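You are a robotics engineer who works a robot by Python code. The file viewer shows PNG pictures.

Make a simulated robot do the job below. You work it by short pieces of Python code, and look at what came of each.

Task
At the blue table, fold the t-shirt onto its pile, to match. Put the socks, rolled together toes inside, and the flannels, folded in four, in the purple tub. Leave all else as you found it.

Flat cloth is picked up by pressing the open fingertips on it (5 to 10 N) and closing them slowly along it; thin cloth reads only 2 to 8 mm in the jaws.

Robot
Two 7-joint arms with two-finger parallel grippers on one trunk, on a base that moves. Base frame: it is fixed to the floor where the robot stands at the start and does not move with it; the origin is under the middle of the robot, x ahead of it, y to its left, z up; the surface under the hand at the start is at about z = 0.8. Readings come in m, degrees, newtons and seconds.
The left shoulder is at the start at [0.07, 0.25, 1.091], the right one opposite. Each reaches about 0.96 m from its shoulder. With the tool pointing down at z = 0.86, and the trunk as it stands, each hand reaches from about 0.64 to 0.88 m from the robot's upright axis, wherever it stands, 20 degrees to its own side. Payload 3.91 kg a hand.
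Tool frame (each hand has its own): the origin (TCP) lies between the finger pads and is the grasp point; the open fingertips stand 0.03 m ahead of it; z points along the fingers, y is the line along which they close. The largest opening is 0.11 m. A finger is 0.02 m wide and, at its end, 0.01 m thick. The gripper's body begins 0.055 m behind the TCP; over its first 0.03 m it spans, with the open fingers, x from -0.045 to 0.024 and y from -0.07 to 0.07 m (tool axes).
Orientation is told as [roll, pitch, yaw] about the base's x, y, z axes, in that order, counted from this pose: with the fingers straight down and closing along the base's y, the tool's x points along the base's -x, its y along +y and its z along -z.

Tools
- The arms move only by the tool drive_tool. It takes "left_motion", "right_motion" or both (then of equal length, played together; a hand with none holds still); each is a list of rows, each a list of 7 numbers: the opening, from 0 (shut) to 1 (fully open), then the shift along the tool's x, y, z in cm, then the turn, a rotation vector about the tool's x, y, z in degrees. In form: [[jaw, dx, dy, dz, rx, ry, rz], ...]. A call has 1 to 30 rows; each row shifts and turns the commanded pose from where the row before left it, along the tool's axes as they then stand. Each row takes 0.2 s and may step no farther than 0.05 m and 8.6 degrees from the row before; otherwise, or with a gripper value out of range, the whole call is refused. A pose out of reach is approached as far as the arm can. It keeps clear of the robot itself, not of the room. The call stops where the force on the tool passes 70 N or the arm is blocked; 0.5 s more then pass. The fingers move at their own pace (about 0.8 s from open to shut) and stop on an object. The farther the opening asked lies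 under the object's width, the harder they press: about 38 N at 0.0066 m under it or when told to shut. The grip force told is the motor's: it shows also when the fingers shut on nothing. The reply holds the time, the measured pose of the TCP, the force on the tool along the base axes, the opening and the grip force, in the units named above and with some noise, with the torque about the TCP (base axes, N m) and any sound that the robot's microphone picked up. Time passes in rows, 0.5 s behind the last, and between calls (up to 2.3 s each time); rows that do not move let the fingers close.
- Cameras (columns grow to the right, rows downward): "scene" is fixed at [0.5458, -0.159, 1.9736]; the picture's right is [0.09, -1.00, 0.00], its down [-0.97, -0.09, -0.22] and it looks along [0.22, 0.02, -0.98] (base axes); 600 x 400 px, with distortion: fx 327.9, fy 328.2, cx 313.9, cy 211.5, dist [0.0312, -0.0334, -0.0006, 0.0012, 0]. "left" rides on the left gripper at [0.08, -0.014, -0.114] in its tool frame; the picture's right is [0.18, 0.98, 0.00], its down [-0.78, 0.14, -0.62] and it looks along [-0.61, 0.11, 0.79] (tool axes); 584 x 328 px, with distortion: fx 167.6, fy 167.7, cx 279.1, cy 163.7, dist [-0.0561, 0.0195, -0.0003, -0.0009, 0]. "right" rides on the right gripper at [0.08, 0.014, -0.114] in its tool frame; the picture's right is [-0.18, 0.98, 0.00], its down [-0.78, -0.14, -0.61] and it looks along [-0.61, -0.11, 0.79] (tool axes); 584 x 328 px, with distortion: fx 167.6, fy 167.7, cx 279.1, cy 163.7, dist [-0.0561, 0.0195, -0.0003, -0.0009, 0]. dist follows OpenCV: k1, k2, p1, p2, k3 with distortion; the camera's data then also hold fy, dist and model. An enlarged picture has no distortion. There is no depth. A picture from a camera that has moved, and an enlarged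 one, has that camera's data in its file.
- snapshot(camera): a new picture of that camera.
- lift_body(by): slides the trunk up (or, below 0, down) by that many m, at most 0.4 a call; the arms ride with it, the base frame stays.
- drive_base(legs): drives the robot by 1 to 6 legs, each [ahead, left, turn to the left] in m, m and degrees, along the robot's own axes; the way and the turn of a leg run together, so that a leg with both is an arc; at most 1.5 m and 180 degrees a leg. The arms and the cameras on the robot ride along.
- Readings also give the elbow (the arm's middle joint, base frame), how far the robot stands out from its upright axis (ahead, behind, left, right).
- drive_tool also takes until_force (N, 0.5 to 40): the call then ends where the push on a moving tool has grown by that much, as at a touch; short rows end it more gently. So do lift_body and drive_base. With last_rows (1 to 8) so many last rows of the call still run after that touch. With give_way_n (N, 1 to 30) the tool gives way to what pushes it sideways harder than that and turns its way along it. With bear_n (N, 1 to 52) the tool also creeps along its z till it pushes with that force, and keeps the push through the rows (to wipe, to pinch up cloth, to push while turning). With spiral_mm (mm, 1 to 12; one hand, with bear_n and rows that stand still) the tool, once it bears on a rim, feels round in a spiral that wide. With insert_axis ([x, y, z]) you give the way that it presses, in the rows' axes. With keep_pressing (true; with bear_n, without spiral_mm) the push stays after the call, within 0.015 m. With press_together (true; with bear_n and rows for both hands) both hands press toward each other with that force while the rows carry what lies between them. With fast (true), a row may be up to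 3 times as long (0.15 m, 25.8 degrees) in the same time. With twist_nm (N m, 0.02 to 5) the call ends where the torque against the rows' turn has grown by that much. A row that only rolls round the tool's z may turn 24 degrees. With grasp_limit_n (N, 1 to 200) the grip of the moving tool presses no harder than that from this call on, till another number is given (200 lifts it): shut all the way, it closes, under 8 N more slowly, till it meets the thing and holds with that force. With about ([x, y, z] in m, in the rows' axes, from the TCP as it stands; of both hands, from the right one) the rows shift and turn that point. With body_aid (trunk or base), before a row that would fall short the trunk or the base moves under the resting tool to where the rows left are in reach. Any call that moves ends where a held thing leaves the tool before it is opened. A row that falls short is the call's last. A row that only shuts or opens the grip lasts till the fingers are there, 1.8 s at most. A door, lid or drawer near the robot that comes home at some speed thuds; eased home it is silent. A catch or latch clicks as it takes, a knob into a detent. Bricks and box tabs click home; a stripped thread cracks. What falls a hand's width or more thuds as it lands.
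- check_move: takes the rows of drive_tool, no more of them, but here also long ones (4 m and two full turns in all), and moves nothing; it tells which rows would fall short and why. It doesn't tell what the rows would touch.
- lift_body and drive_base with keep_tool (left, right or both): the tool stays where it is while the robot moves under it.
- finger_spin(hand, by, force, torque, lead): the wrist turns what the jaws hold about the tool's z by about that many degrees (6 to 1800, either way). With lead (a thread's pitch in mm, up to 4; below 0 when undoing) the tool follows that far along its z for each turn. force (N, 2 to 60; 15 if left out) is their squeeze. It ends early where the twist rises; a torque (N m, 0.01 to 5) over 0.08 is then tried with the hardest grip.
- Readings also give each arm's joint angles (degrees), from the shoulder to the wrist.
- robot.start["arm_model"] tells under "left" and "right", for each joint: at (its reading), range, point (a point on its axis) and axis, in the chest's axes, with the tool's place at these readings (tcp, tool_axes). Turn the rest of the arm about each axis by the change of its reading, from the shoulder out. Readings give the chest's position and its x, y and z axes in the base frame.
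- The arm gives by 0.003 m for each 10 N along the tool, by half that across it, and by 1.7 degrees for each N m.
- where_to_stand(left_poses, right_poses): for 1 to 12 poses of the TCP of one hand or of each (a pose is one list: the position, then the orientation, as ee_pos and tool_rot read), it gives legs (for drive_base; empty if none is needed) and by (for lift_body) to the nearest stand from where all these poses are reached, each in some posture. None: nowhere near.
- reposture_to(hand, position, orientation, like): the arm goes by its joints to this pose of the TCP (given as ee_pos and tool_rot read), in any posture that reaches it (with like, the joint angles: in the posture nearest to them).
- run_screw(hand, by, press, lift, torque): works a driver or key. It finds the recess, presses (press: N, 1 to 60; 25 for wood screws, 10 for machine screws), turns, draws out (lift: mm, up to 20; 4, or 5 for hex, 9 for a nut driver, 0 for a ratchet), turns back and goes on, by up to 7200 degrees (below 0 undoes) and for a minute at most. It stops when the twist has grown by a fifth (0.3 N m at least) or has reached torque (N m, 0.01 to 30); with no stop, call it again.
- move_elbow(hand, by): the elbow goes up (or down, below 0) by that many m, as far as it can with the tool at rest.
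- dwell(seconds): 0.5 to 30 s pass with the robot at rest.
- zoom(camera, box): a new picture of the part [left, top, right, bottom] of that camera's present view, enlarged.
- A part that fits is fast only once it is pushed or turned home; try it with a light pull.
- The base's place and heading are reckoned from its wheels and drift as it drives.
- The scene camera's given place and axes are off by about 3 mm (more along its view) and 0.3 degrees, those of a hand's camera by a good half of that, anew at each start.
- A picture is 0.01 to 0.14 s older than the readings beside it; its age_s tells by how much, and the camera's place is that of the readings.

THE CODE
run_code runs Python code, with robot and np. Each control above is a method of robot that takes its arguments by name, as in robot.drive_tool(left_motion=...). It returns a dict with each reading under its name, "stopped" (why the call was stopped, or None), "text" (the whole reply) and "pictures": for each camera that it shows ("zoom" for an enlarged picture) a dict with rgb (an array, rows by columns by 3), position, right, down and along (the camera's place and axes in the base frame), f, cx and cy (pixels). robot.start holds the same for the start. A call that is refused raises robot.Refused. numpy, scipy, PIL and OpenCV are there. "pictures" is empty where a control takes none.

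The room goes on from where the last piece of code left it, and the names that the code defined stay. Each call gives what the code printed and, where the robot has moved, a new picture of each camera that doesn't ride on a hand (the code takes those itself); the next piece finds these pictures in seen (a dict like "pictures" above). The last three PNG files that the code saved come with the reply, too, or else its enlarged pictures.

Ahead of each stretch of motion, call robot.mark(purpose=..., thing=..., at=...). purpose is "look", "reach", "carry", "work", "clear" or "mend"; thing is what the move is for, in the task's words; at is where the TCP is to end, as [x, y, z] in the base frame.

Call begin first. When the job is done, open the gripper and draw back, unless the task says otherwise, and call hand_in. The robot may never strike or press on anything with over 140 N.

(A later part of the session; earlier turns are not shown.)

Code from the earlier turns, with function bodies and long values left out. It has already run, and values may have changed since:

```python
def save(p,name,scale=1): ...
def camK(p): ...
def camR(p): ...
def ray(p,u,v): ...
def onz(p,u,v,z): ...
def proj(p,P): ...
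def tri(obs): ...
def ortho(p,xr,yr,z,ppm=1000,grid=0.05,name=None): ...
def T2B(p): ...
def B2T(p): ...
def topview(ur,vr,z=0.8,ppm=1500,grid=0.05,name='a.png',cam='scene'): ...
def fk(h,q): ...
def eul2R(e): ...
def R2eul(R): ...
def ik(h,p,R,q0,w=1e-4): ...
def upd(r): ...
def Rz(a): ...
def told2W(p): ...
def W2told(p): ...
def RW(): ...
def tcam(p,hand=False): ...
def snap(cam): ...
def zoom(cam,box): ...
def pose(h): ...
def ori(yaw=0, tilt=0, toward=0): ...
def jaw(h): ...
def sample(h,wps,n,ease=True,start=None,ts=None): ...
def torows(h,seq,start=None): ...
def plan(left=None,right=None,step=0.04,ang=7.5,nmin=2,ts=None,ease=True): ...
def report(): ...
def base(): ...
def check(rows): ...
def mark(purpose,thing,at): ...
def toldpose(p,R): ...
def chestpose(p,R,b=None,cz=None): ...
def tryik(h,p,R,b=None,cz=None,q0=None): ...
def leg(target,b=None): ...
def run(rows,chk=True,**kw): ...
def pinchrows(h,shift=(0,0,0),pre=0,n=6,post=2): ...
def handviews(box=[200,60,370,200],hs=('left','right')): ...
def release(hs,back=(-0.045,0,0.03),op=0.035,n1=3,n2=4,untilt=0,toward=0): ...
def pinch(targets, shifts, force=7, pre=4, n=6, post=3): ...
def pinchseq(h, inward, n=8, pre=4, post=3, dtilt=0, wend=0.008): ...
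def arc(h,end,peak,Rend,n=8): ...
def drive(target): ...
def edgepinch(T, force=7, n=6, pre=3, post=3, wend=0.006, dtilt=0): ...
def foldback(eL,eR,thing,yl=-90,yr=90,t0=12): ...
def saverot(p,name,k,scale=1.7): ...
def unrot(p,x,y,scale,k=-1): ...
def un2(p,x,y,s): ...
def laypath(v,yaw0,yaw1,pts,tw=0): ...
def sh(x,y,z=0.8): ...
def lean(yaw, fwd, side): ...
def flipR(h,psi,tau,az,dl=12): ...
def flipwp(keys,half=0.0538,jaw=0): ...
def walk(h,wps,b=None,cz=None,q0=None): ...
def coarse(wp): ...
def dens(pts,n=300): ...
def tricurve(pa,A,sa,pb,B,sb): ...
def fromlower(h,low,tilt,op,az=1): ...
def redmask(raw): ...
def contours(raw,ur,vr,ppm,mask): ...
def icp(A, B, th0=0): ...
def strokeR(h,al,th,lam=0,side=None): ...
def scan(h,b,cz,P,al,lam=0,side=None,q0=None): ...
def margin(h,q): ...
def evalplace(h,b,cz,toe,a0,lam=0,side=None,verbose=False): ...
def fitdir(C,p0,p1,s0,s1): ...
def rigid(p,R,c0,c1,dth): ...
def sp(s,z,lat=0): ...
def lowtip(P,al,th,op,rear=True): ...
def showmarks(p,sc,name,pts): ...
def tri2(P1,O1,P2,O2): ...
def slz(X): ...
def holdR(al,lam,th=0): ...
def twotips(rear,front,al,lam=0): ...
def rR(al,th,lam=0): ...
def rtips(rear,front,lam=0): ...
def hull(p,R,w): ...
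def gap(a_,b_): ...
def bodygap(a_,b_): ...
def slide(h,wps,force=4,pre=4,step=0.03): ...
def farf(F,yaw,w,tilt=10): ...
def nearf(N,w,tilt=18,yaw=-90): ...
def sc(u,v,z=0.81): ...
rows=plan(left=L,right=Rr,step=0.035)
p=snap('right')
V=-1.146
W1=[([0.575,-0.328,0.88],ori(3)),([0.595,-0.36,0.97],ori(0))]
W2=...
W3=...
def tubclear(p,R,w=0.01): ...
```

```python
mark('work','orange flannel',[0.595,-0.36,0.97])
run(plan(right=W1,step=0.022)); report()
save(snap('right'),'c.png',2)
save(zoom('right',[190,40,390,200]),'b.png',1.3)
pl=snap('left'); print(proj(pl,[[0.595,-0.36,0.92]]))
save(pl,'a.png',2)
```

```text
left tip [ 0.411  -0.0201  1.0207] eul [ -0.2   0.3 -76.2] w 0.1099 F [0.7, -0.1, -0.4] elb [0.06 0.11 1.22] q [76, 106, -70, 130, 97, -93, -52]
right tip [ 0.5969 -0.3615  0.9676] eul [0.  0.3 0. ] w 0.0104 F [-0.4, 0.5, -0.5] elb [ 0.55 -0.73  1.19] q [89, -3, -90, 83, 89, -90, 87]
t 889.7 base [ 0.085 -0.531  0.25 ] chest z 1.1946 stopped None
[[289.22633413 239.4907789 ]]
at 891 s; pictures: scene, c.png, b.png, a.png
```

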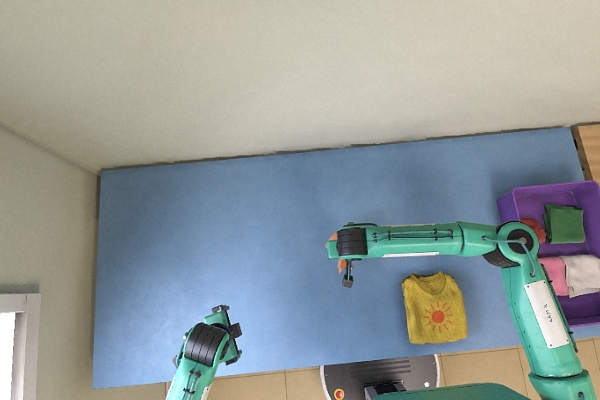

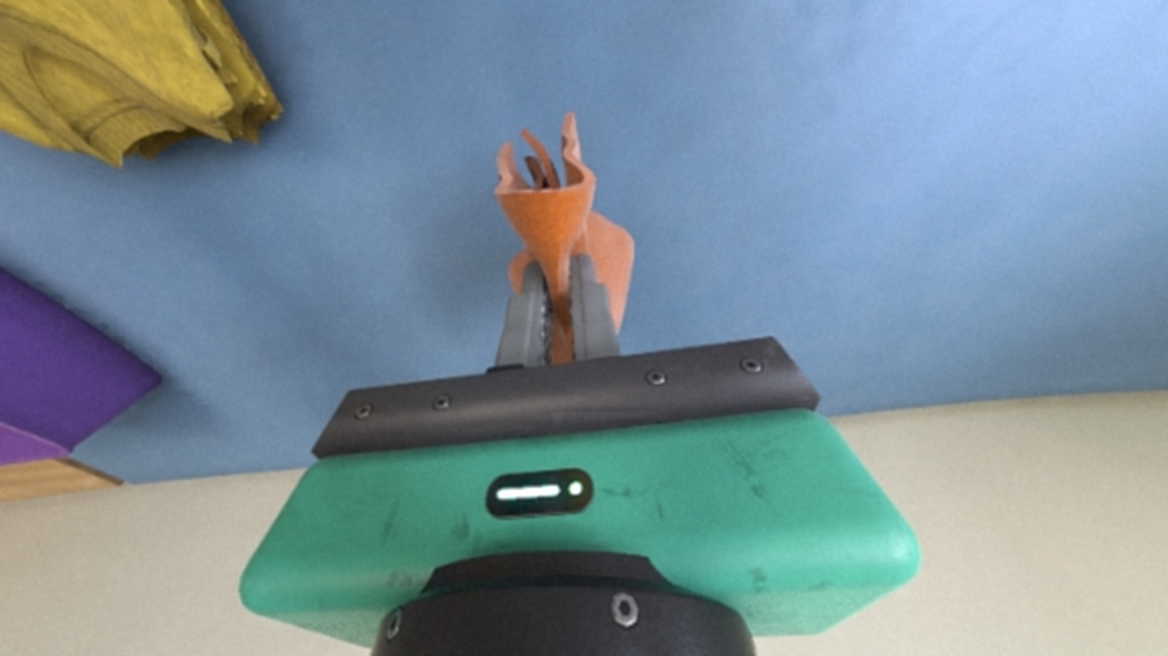

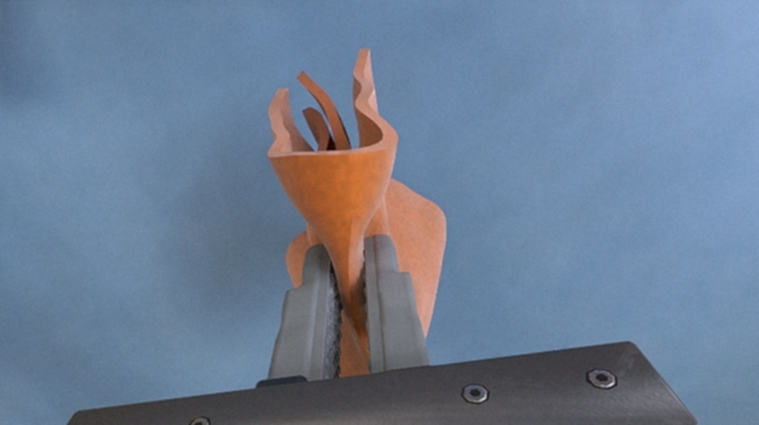

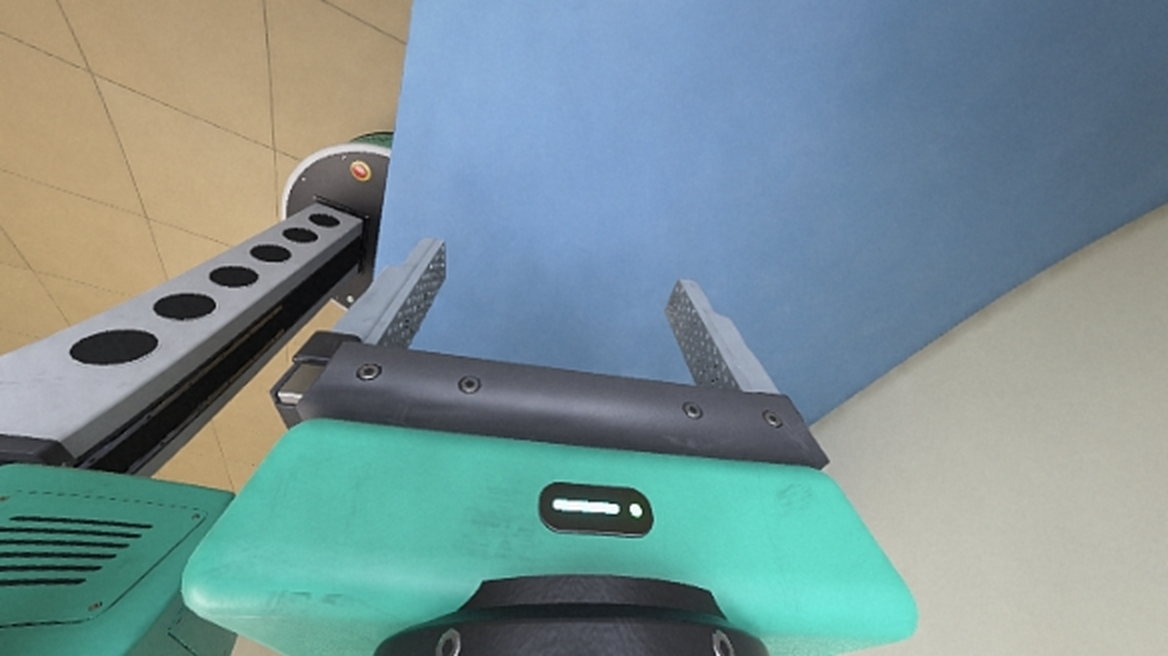

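```python
mark('carry','orange flannel',[0.605,V,0.848])
run(plan(right=W2+W3[:2],step=0.04)); report()
save(snap('right'),'c.png',2)
q,im=topview((0.5,0.9),(-1.3,-0.9),z=0.91,ppm=1800,name='a.png')
```

```text
left tip [ 0.4109 -0.0216  1.0211] eul [ -0.1   0.4 -76.1] w 0.1099 F [1.0, 0.3, -0.4] elb [0.06 0.11 1.22] q [76, 106, -70, 130, 97, -93, -52]
right tip [ 0.7466 -1.147   0.9402] eul [ 31.9   0.2 -90.2] w 0.0099 F [-0.7, 1.0, -0.6] elb [ 0.26 -1.17  1.17] q [77, 78, -84, 84, 84, -51, 98]
t 899.3 base [ 0.085 -0.531  0.25 ] chest z 1.1947 stopped None
at 899 s; pictures: scene, c.png, a.png
```

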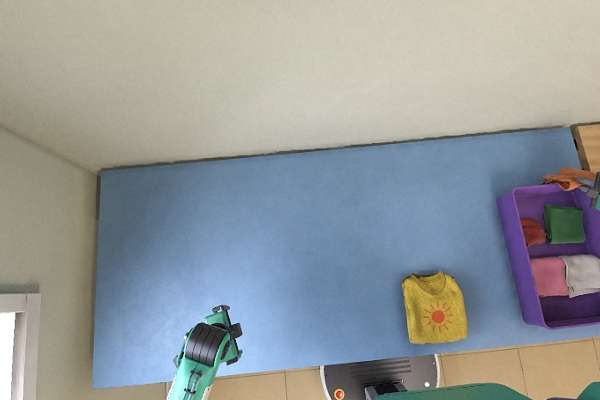

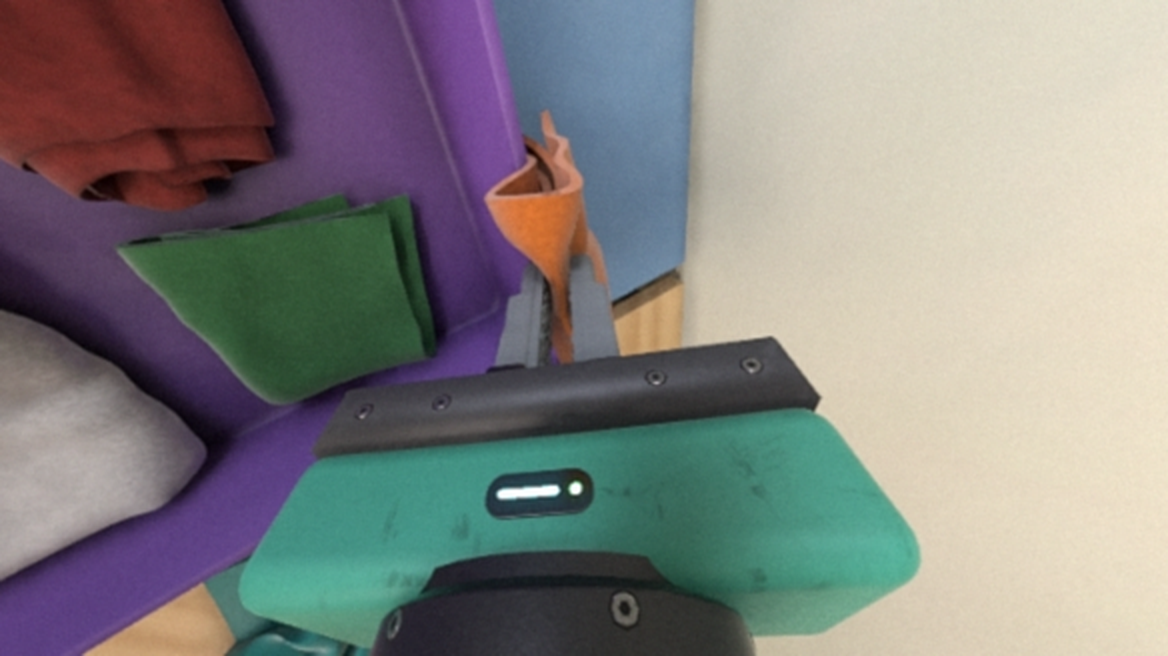

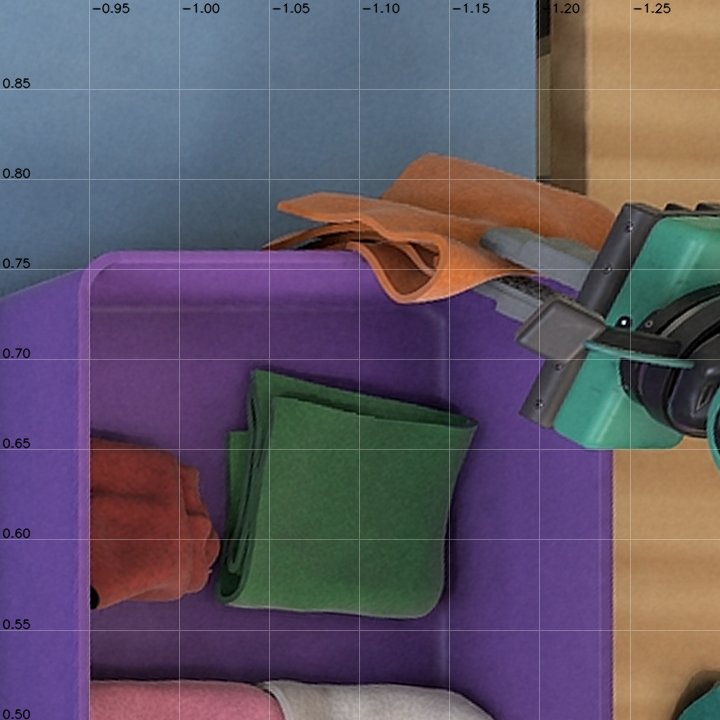

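```python
run(plan(right=[([0.71,V,0.926],ori(-90,35,0)),([0.685,V+0.002,0.905],ori(-90,35,0))],step=0.012)); report()
save(snap('right'),'c.png',2)
save(zoom('right',[170,30,400,200]),'b.png',1.3)
q,im=topview((0.5,0.9),(-1.3,-0.9),z=0.91,ppm=1800,name='a.png')
```

```text
left tip [ 0.411  -0.0216  1.0211] eul [ -0.1   0.4 -76.1] w 0.1099 F [0.7, 0.3, -0.3] elb [0.06 0.11 1.22] q [76, 106, -70, 129, 97, -93, -52]
right tip [ 0.6851 -1.1435  0.9046] eul [ 34.9  -0.4 -90. ] w 0.0099 F [-0.6, 0.9, -0.7] elb [ 0.2  -1.18  1.18] q [70, 87, -86, 95, 80, -41, 103]
t 901.6 base [ 0.085 -0.531  0.25 ] chest z 1.1947 stopped None
at 902 s; pictures: scene, c.png, b.png, a.png
```

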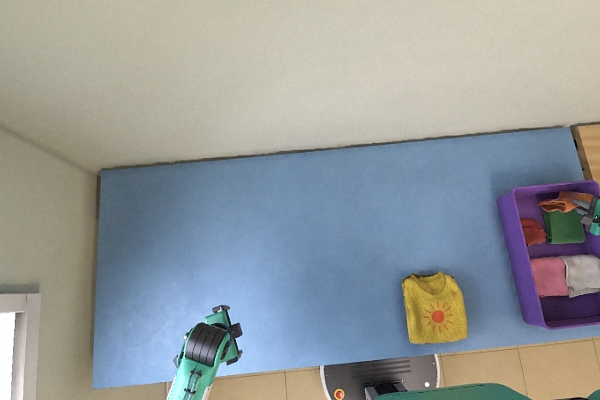

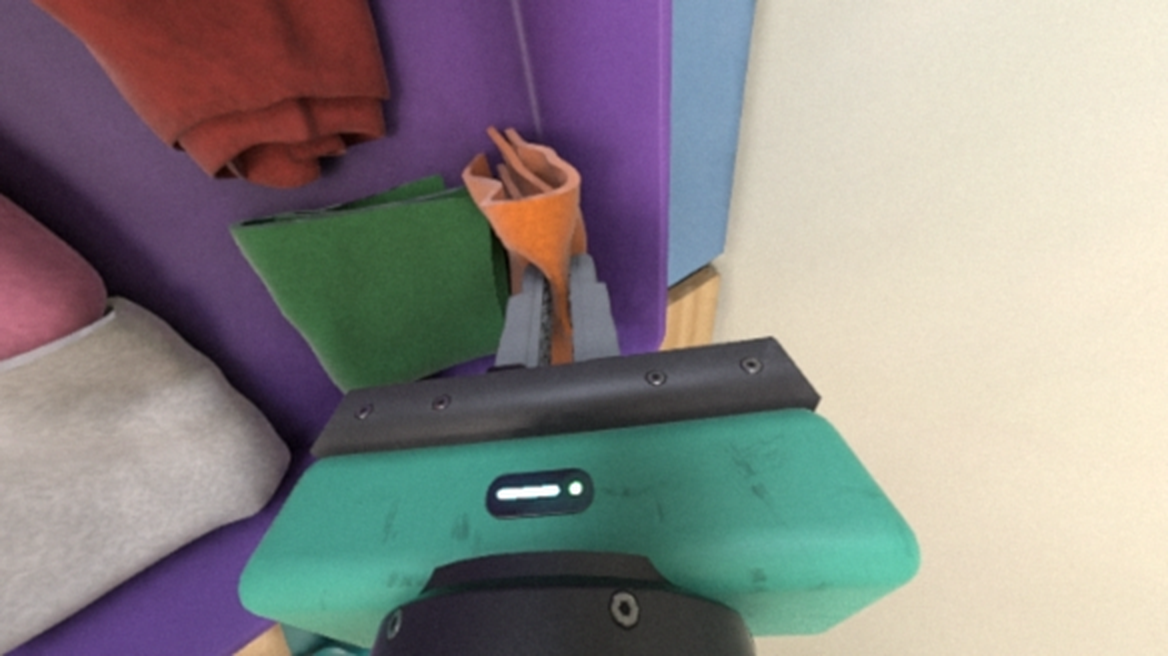

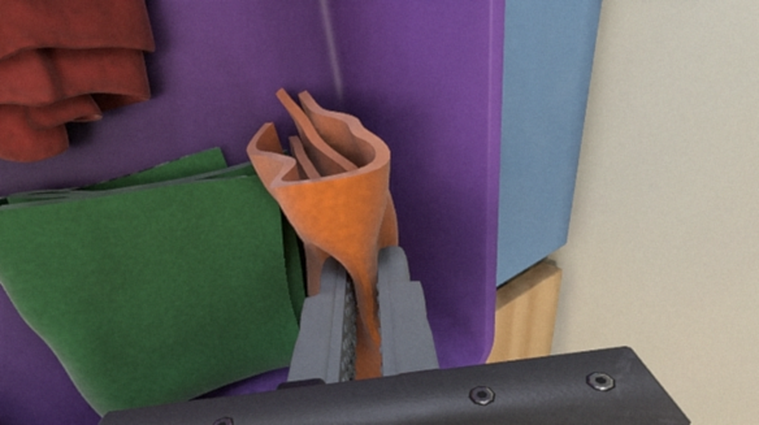

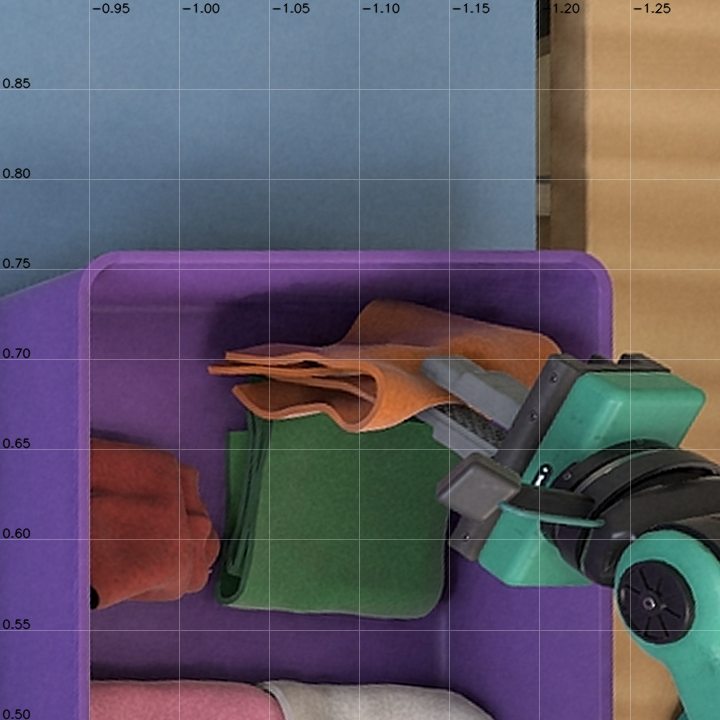

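```python
zs=zoom('scene',[530,180,600,235]); save(zs,'a.png',1.8)
zr=zoom('right',[225,50,315,175]); save(zr,'b.png',1.8)
print(zs['rgb'].shape,zr['rgb'].shape)
```

```text
(396, 600, 3) (327, 584, 3)
at 902 s; pictures: a.png, b.png
```

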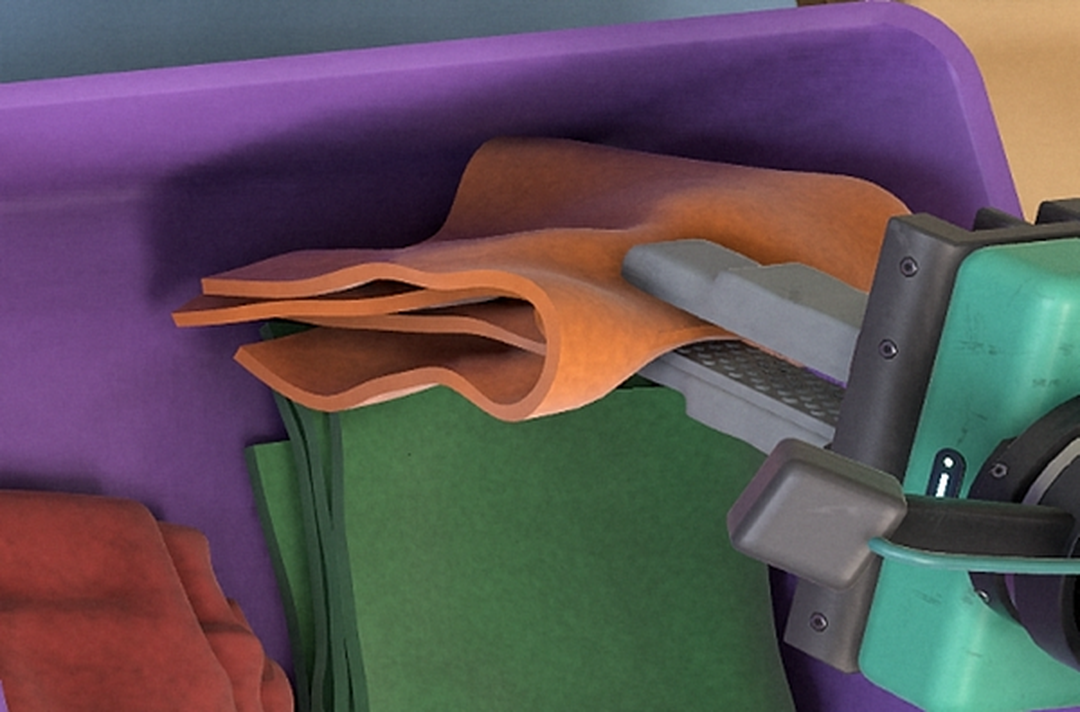

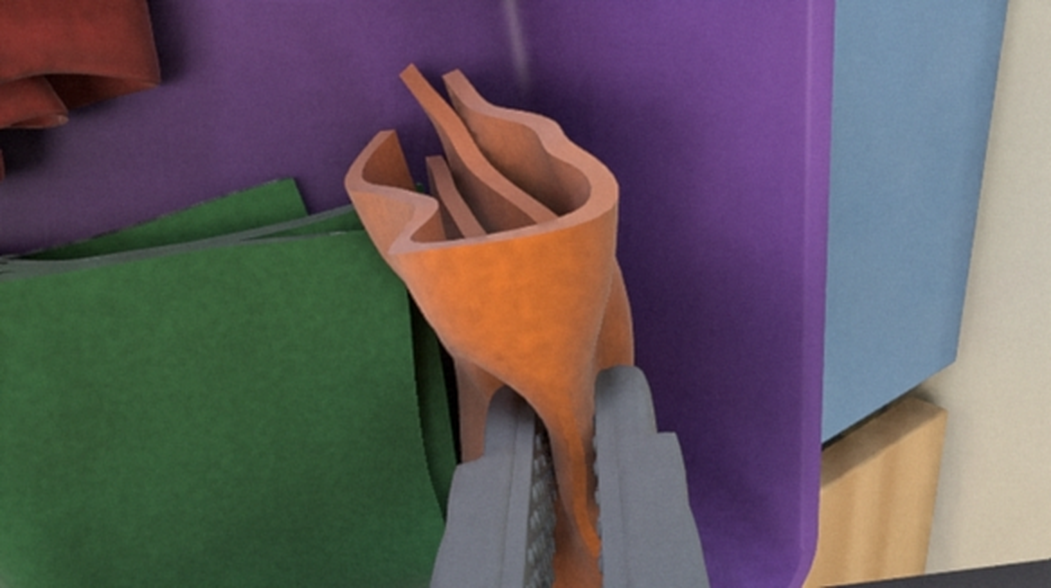

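```python
V=-1.146
run(plan(right=[([0.655,V,0.893],ori(-90,36,0)),([0.628,V,0.872],ori(-90,37,0)),([0.612,V,0.853],ori(-90,37,0))],step=0.012)); report()
zs=zoom('scene',[530,185,600,250]); save(zs,'a.png',1.8)
zr=zoom('right',[205,50,335,185]); save(zr,'b.png',1.8)
save(snap('right'),'c.png',2)
```

```text
left tip [ 0.411  -0.0217  1.0211] eul [ -0.1   0.4 -76.1] w 0.1099 F [0.9, 0.2, -0.5] elb [0.06 0.11 1.22] q [76, 106, -70, 129, 97, -93, -52]
right tip [ 0.6129 -1.1458  0.8534] eul [ 37.3   0.3 -89.8] w 0.0099 F [-0.2, 0.9, -0.6] elb [ 0.15 -1.18  1.2 ] q [63, 94, -90, 102, 74, -26, 108]
t 904.6 base [ 0.085 -0.531  0.25 ] chest z 1.1946 stopped None
at 905 s; pictures: scene, a.png, b.png, c.png
```

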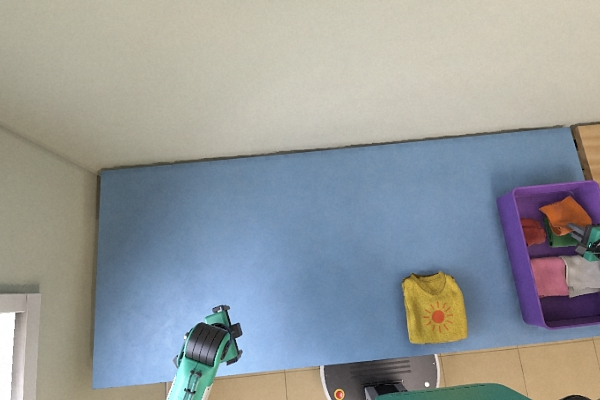

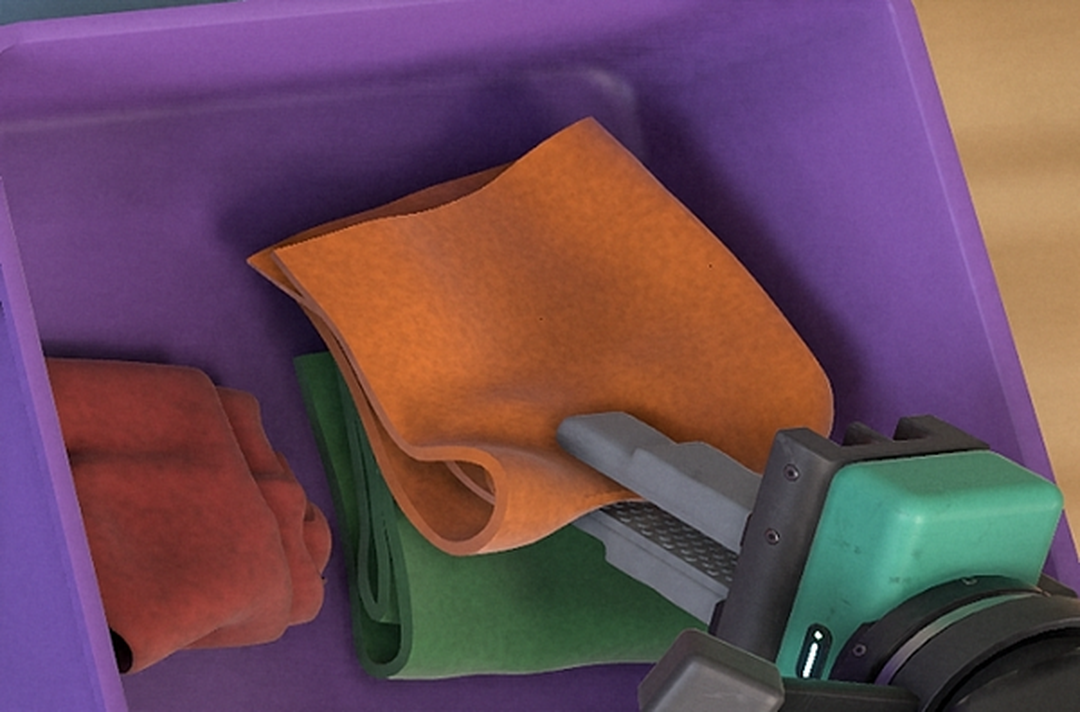

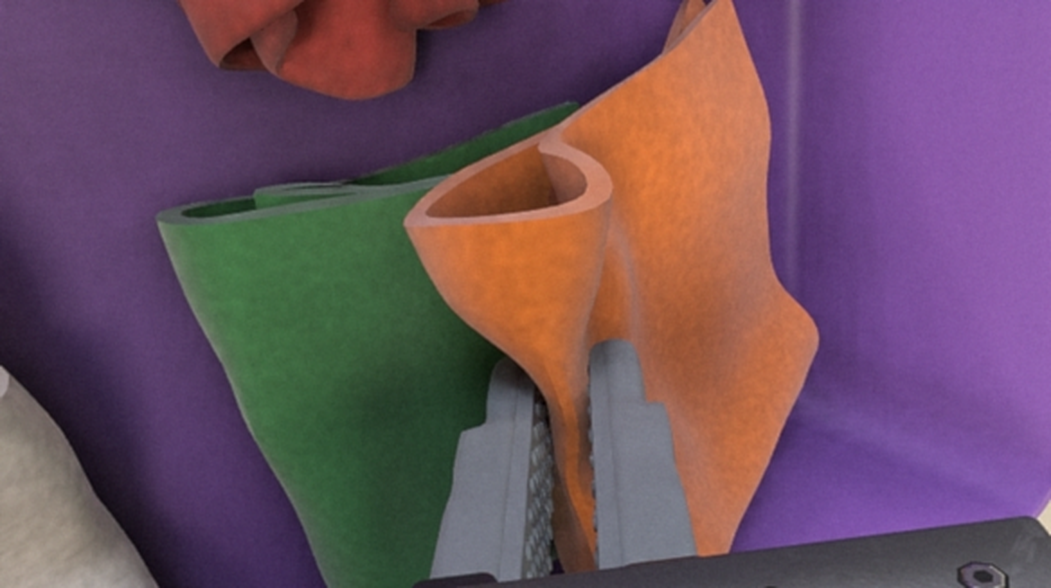

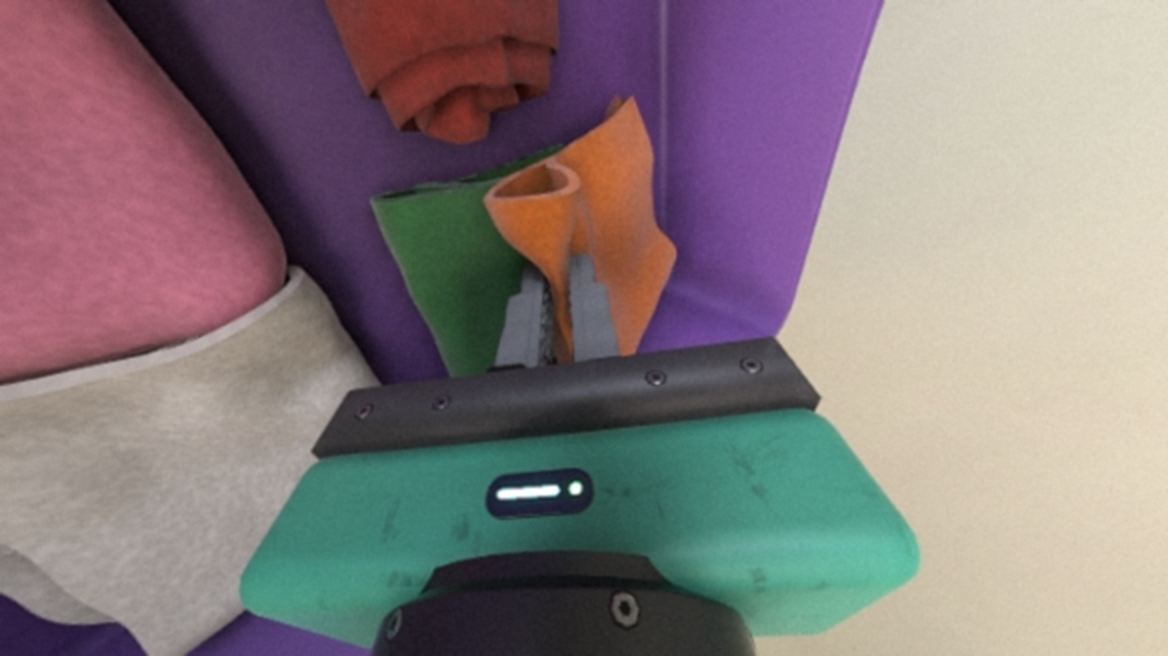

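```python
run(plan(right=[([0.605,V,0.847],ori(-90,37,0))],step=0.006))
mark('clear','orange flannel',[0.575,V,0.91])
release(['right'],back=(-0.03,0,0.055),op=0.04,untilt=20,toward=0); report()
zs=zoom('scene',[530,185,600,250]); save(zs,'a.png',1.8)
zr=zoom('right',[205,70,365,205]); save(zr,'b.png',1.8)
save(snap('right'),'c.png',2)
```

```text
left tip [ 0.4109 -0.0215  1.0211] eul [ -0.1   0.4 -76.1] w 0.1099 F [0.5, 0.4, -0.7] elb [0.06 0.11 1.22] q [76, 106, -70, 129, 97, -93, -52]
right tip [ 0.575  -1.1465  0.9066] eul [ 17.1  -0.1 -90. ] w 0.04 F [-0.6, 0.6, -0.5] elb [ 0.15 -1.18  1.2 ] q [67, 95, -80, 102, 86, -60, 100]
t 908.0 base [ 0.085 -0.531  0.25 ] chest z 1.1946 stopped None
at 908 s; pictures: scene, a.png, b.png, c.png
```

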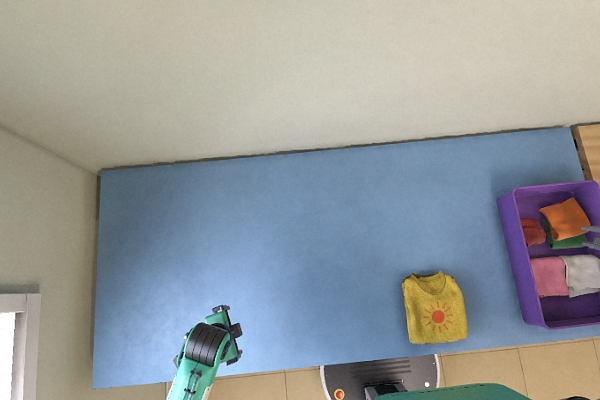

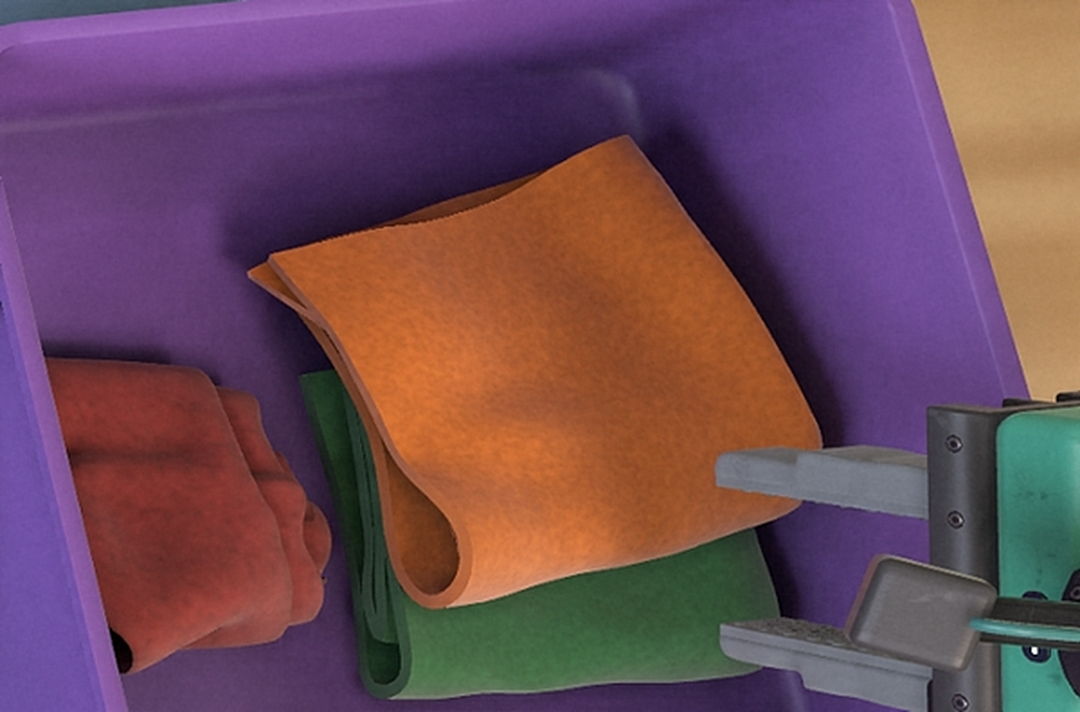

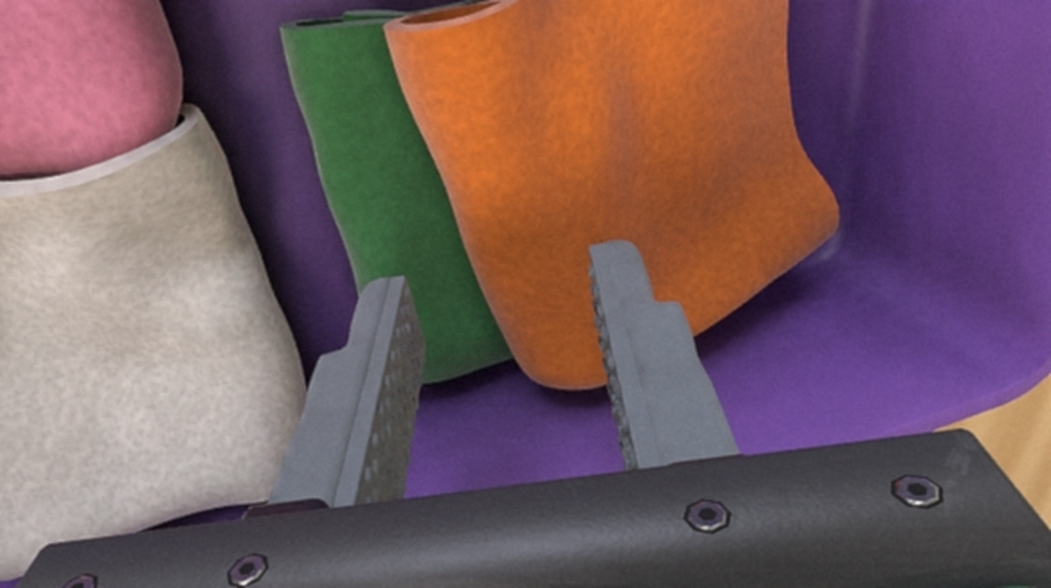

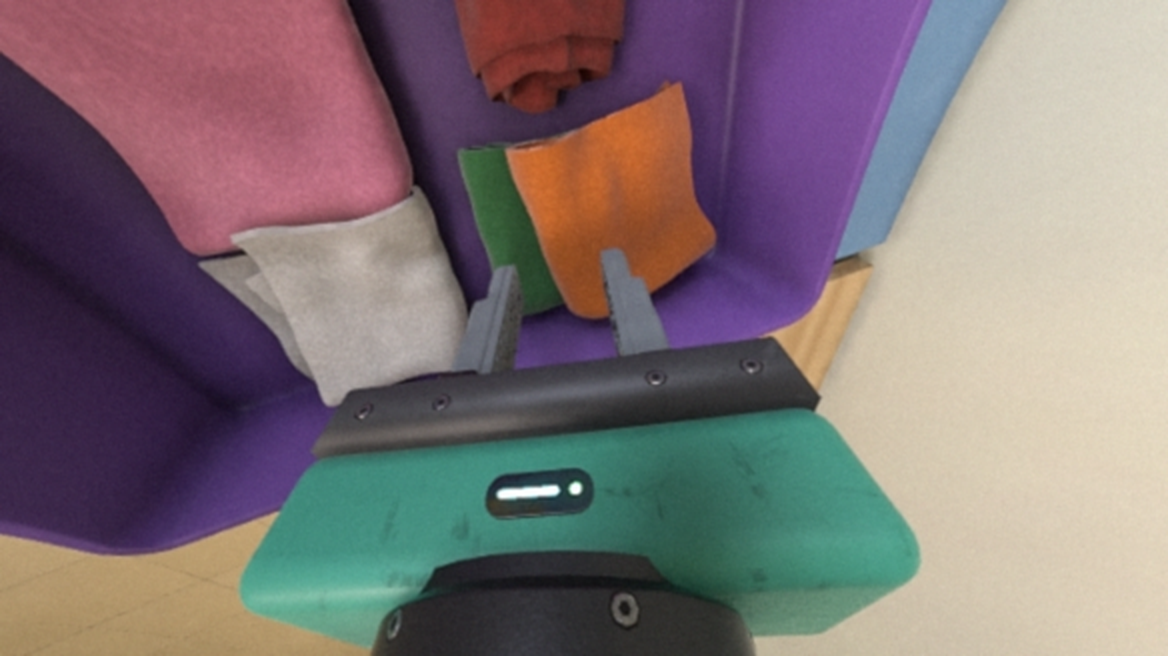

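```python
zs=zoom('scene',[536,192,584,224]); save(zs,'a.png',1.8)
zr=zoom('right',[215,25,375,125]); save(zr,'b.png',1.8)
zr2=zoom('right',[80,70,260,215]); save(zr2,'c.png',1.8)
```

```text
at 908 s; pictures: a.png, b.png, c.png
```

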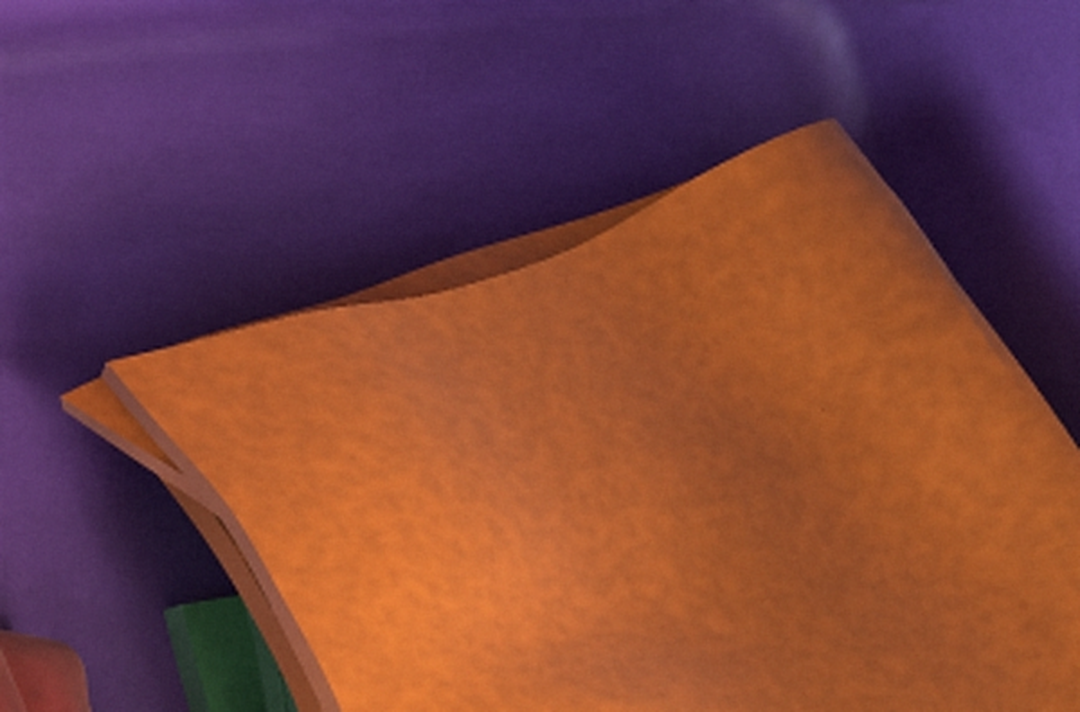

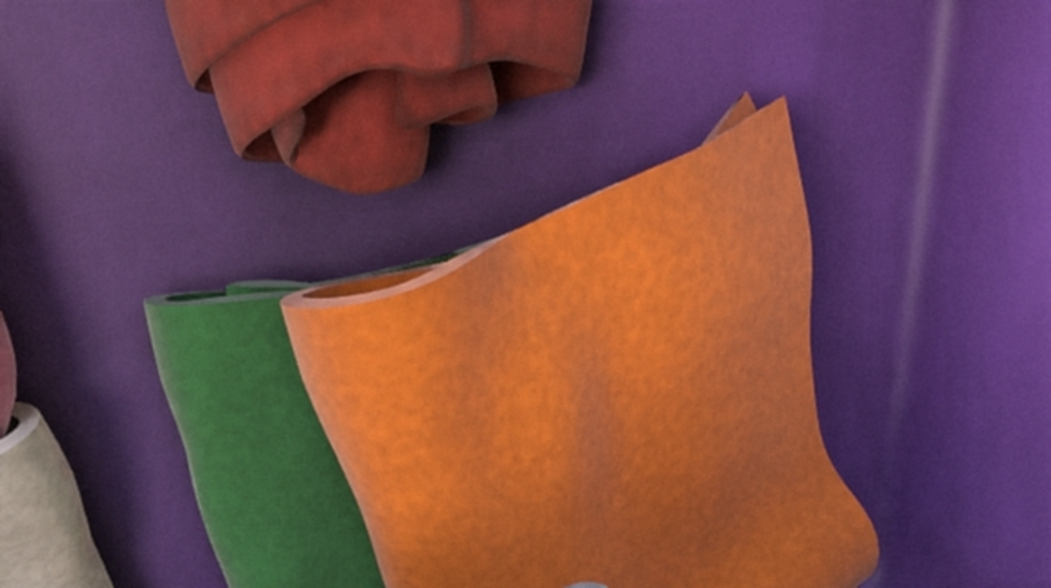

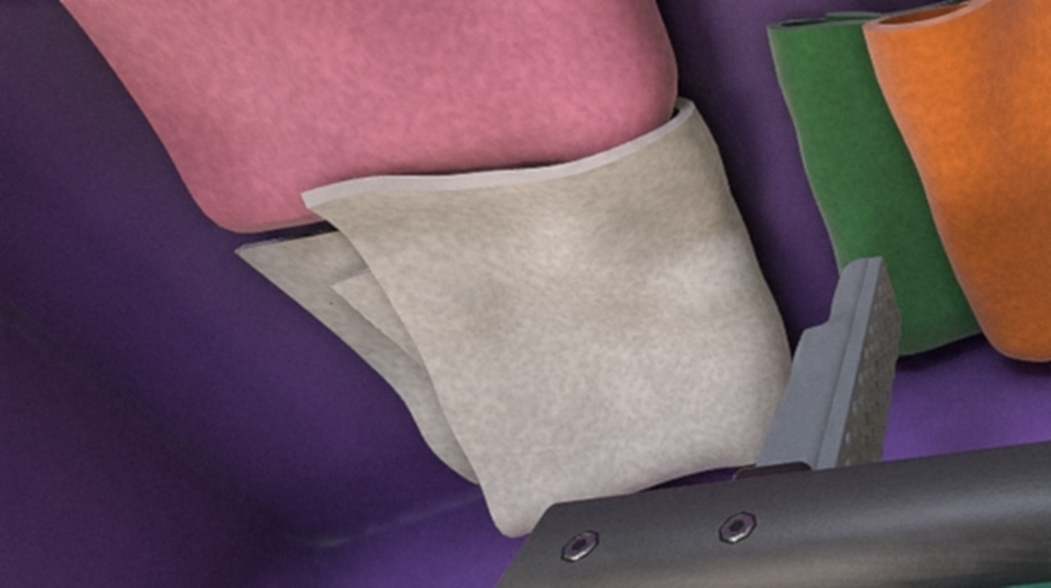

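```python
report()
WO=[([0.555,-1.135,0.97],ori(-88,10,0),0.7),([0.50,-1.09,1.03],ori(-80,3,0),1.0),([0.42,-1.02,1.07],ori(-70),1.0)]
walk('right',WO)
for w in WO: print(w[0],tubclear(w[0],w[1],w[2]*0.11))
rowsO=plan(right=WO,step=0.035); print(len(rowsO['right']),check(rowsO))
q,im=topview((0.25,0.82),(-1.3,-0.5),z=0.83,ppm=1400,name='a.png')
```

```text
left tip [ 0.4109 -0.0215  1.0211] eul [ -0.1   0.4 -76.1] w 0.1099 F [0.5, 0.4, -0.7] elb [0.06 0.11 1.22] q [76, 106, -70, 129, 97, -93, -52]
right tip [ 0.575  -1.1465  0.9066] eul [ 17.1  -0.1 -90. ] w 0.04 F [-0.6, 0.6, -0.5] elb [ 0.15 -1.18  1.2 ] q [67, 95, -80, 102, 86, -60, 100]
t 908.0 base [ 0.085 -0.531  0.25 ] chest z 1.1946 stopped None
right [ 0.555 -1.135  0.97 ] err 0.0 q [72, 94, -74, 104, 89, -77, 98] el [ 0.15 -1.18  1.2 ] wr [ 0.51 -1.14  1.19] camz 1.111
right [ 0.5  -1.09  1.03] err 0.0 q [75, 97, -68, 113, 94, -93, 97] el [ 0.13 -1.18  1.21] wr [ 0.48 -1.09  1.25] camz 1.173
right [ 0.42 -1.02  1.07] err 0.0 q [79, 103, -63, 129, 102, -101, 98] el [ 0.09 -1.17  1.22] wr [ 0.42 -1.02  1.29] camz 1.214
[0.555, -1.135, 0.97] [0.197, 0.165, 0.182, 0.101]
[0.5, -1.09, 1.03] [0.17, 0.224, 0.17, 0.169]
[0.42, -1.02, 1.07] [0.166, 0.313, 0.164, 0.243]
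11 every row is in reach
at 908 s; pictures: scene, a.png
```

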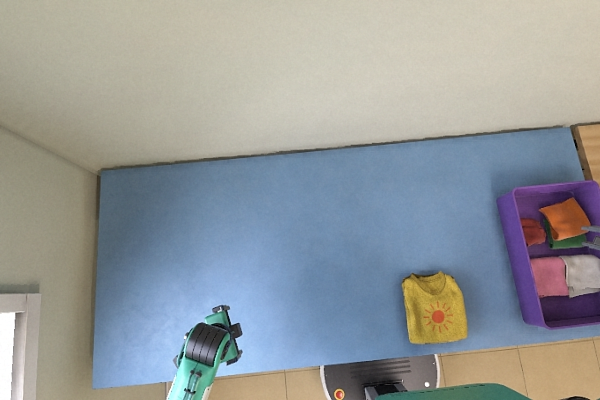

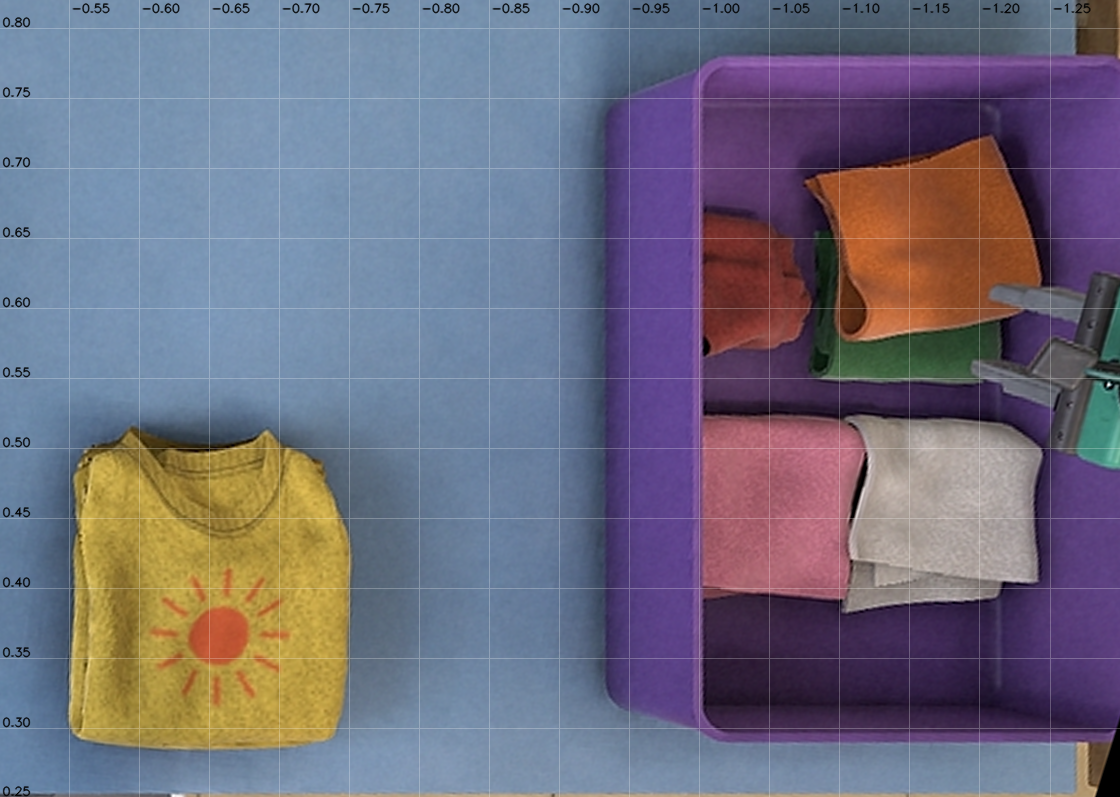

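```python
mark('clear','orange flannel',[0.42,-1.02,1.07])
run(rowsO); report()
save(snap('right'),'c.png',2)
pr=snap('right'); ortho(pr,(0.3,0.8),(-1.28,-0.92),0.83,1800,0.05,'b.png')
q,im=topview((0.25,0.82),(-1.3,-0.5),z=0.83,ppm=1400,name='a.png')
```

```text
left tip [ 0.4109 -0.0214  1.021 ] eul [ -0.1   0.4 -76.1] w 0.1099 F [1.0, 0.3, -0.4] elb [0.07 0.11 1.22] q [76, 105, -70, 129, 97, -93, -52]
right tip [ 0.4208 -1.0184  1.0703] eul [ -0.1   0.  -70.2] w 0.1099 F [0.0, 0.6, -0.6] elb [ 0.09 -1.17  1.21] q [82, 103, -66, 129, 102, -102, 99]
t 910.9 base [ 0.085 -0.531  0.25 ] chest z 1.1939 stopped None
at 911 s; pictures: scene, c.png, b.png, a.png
```

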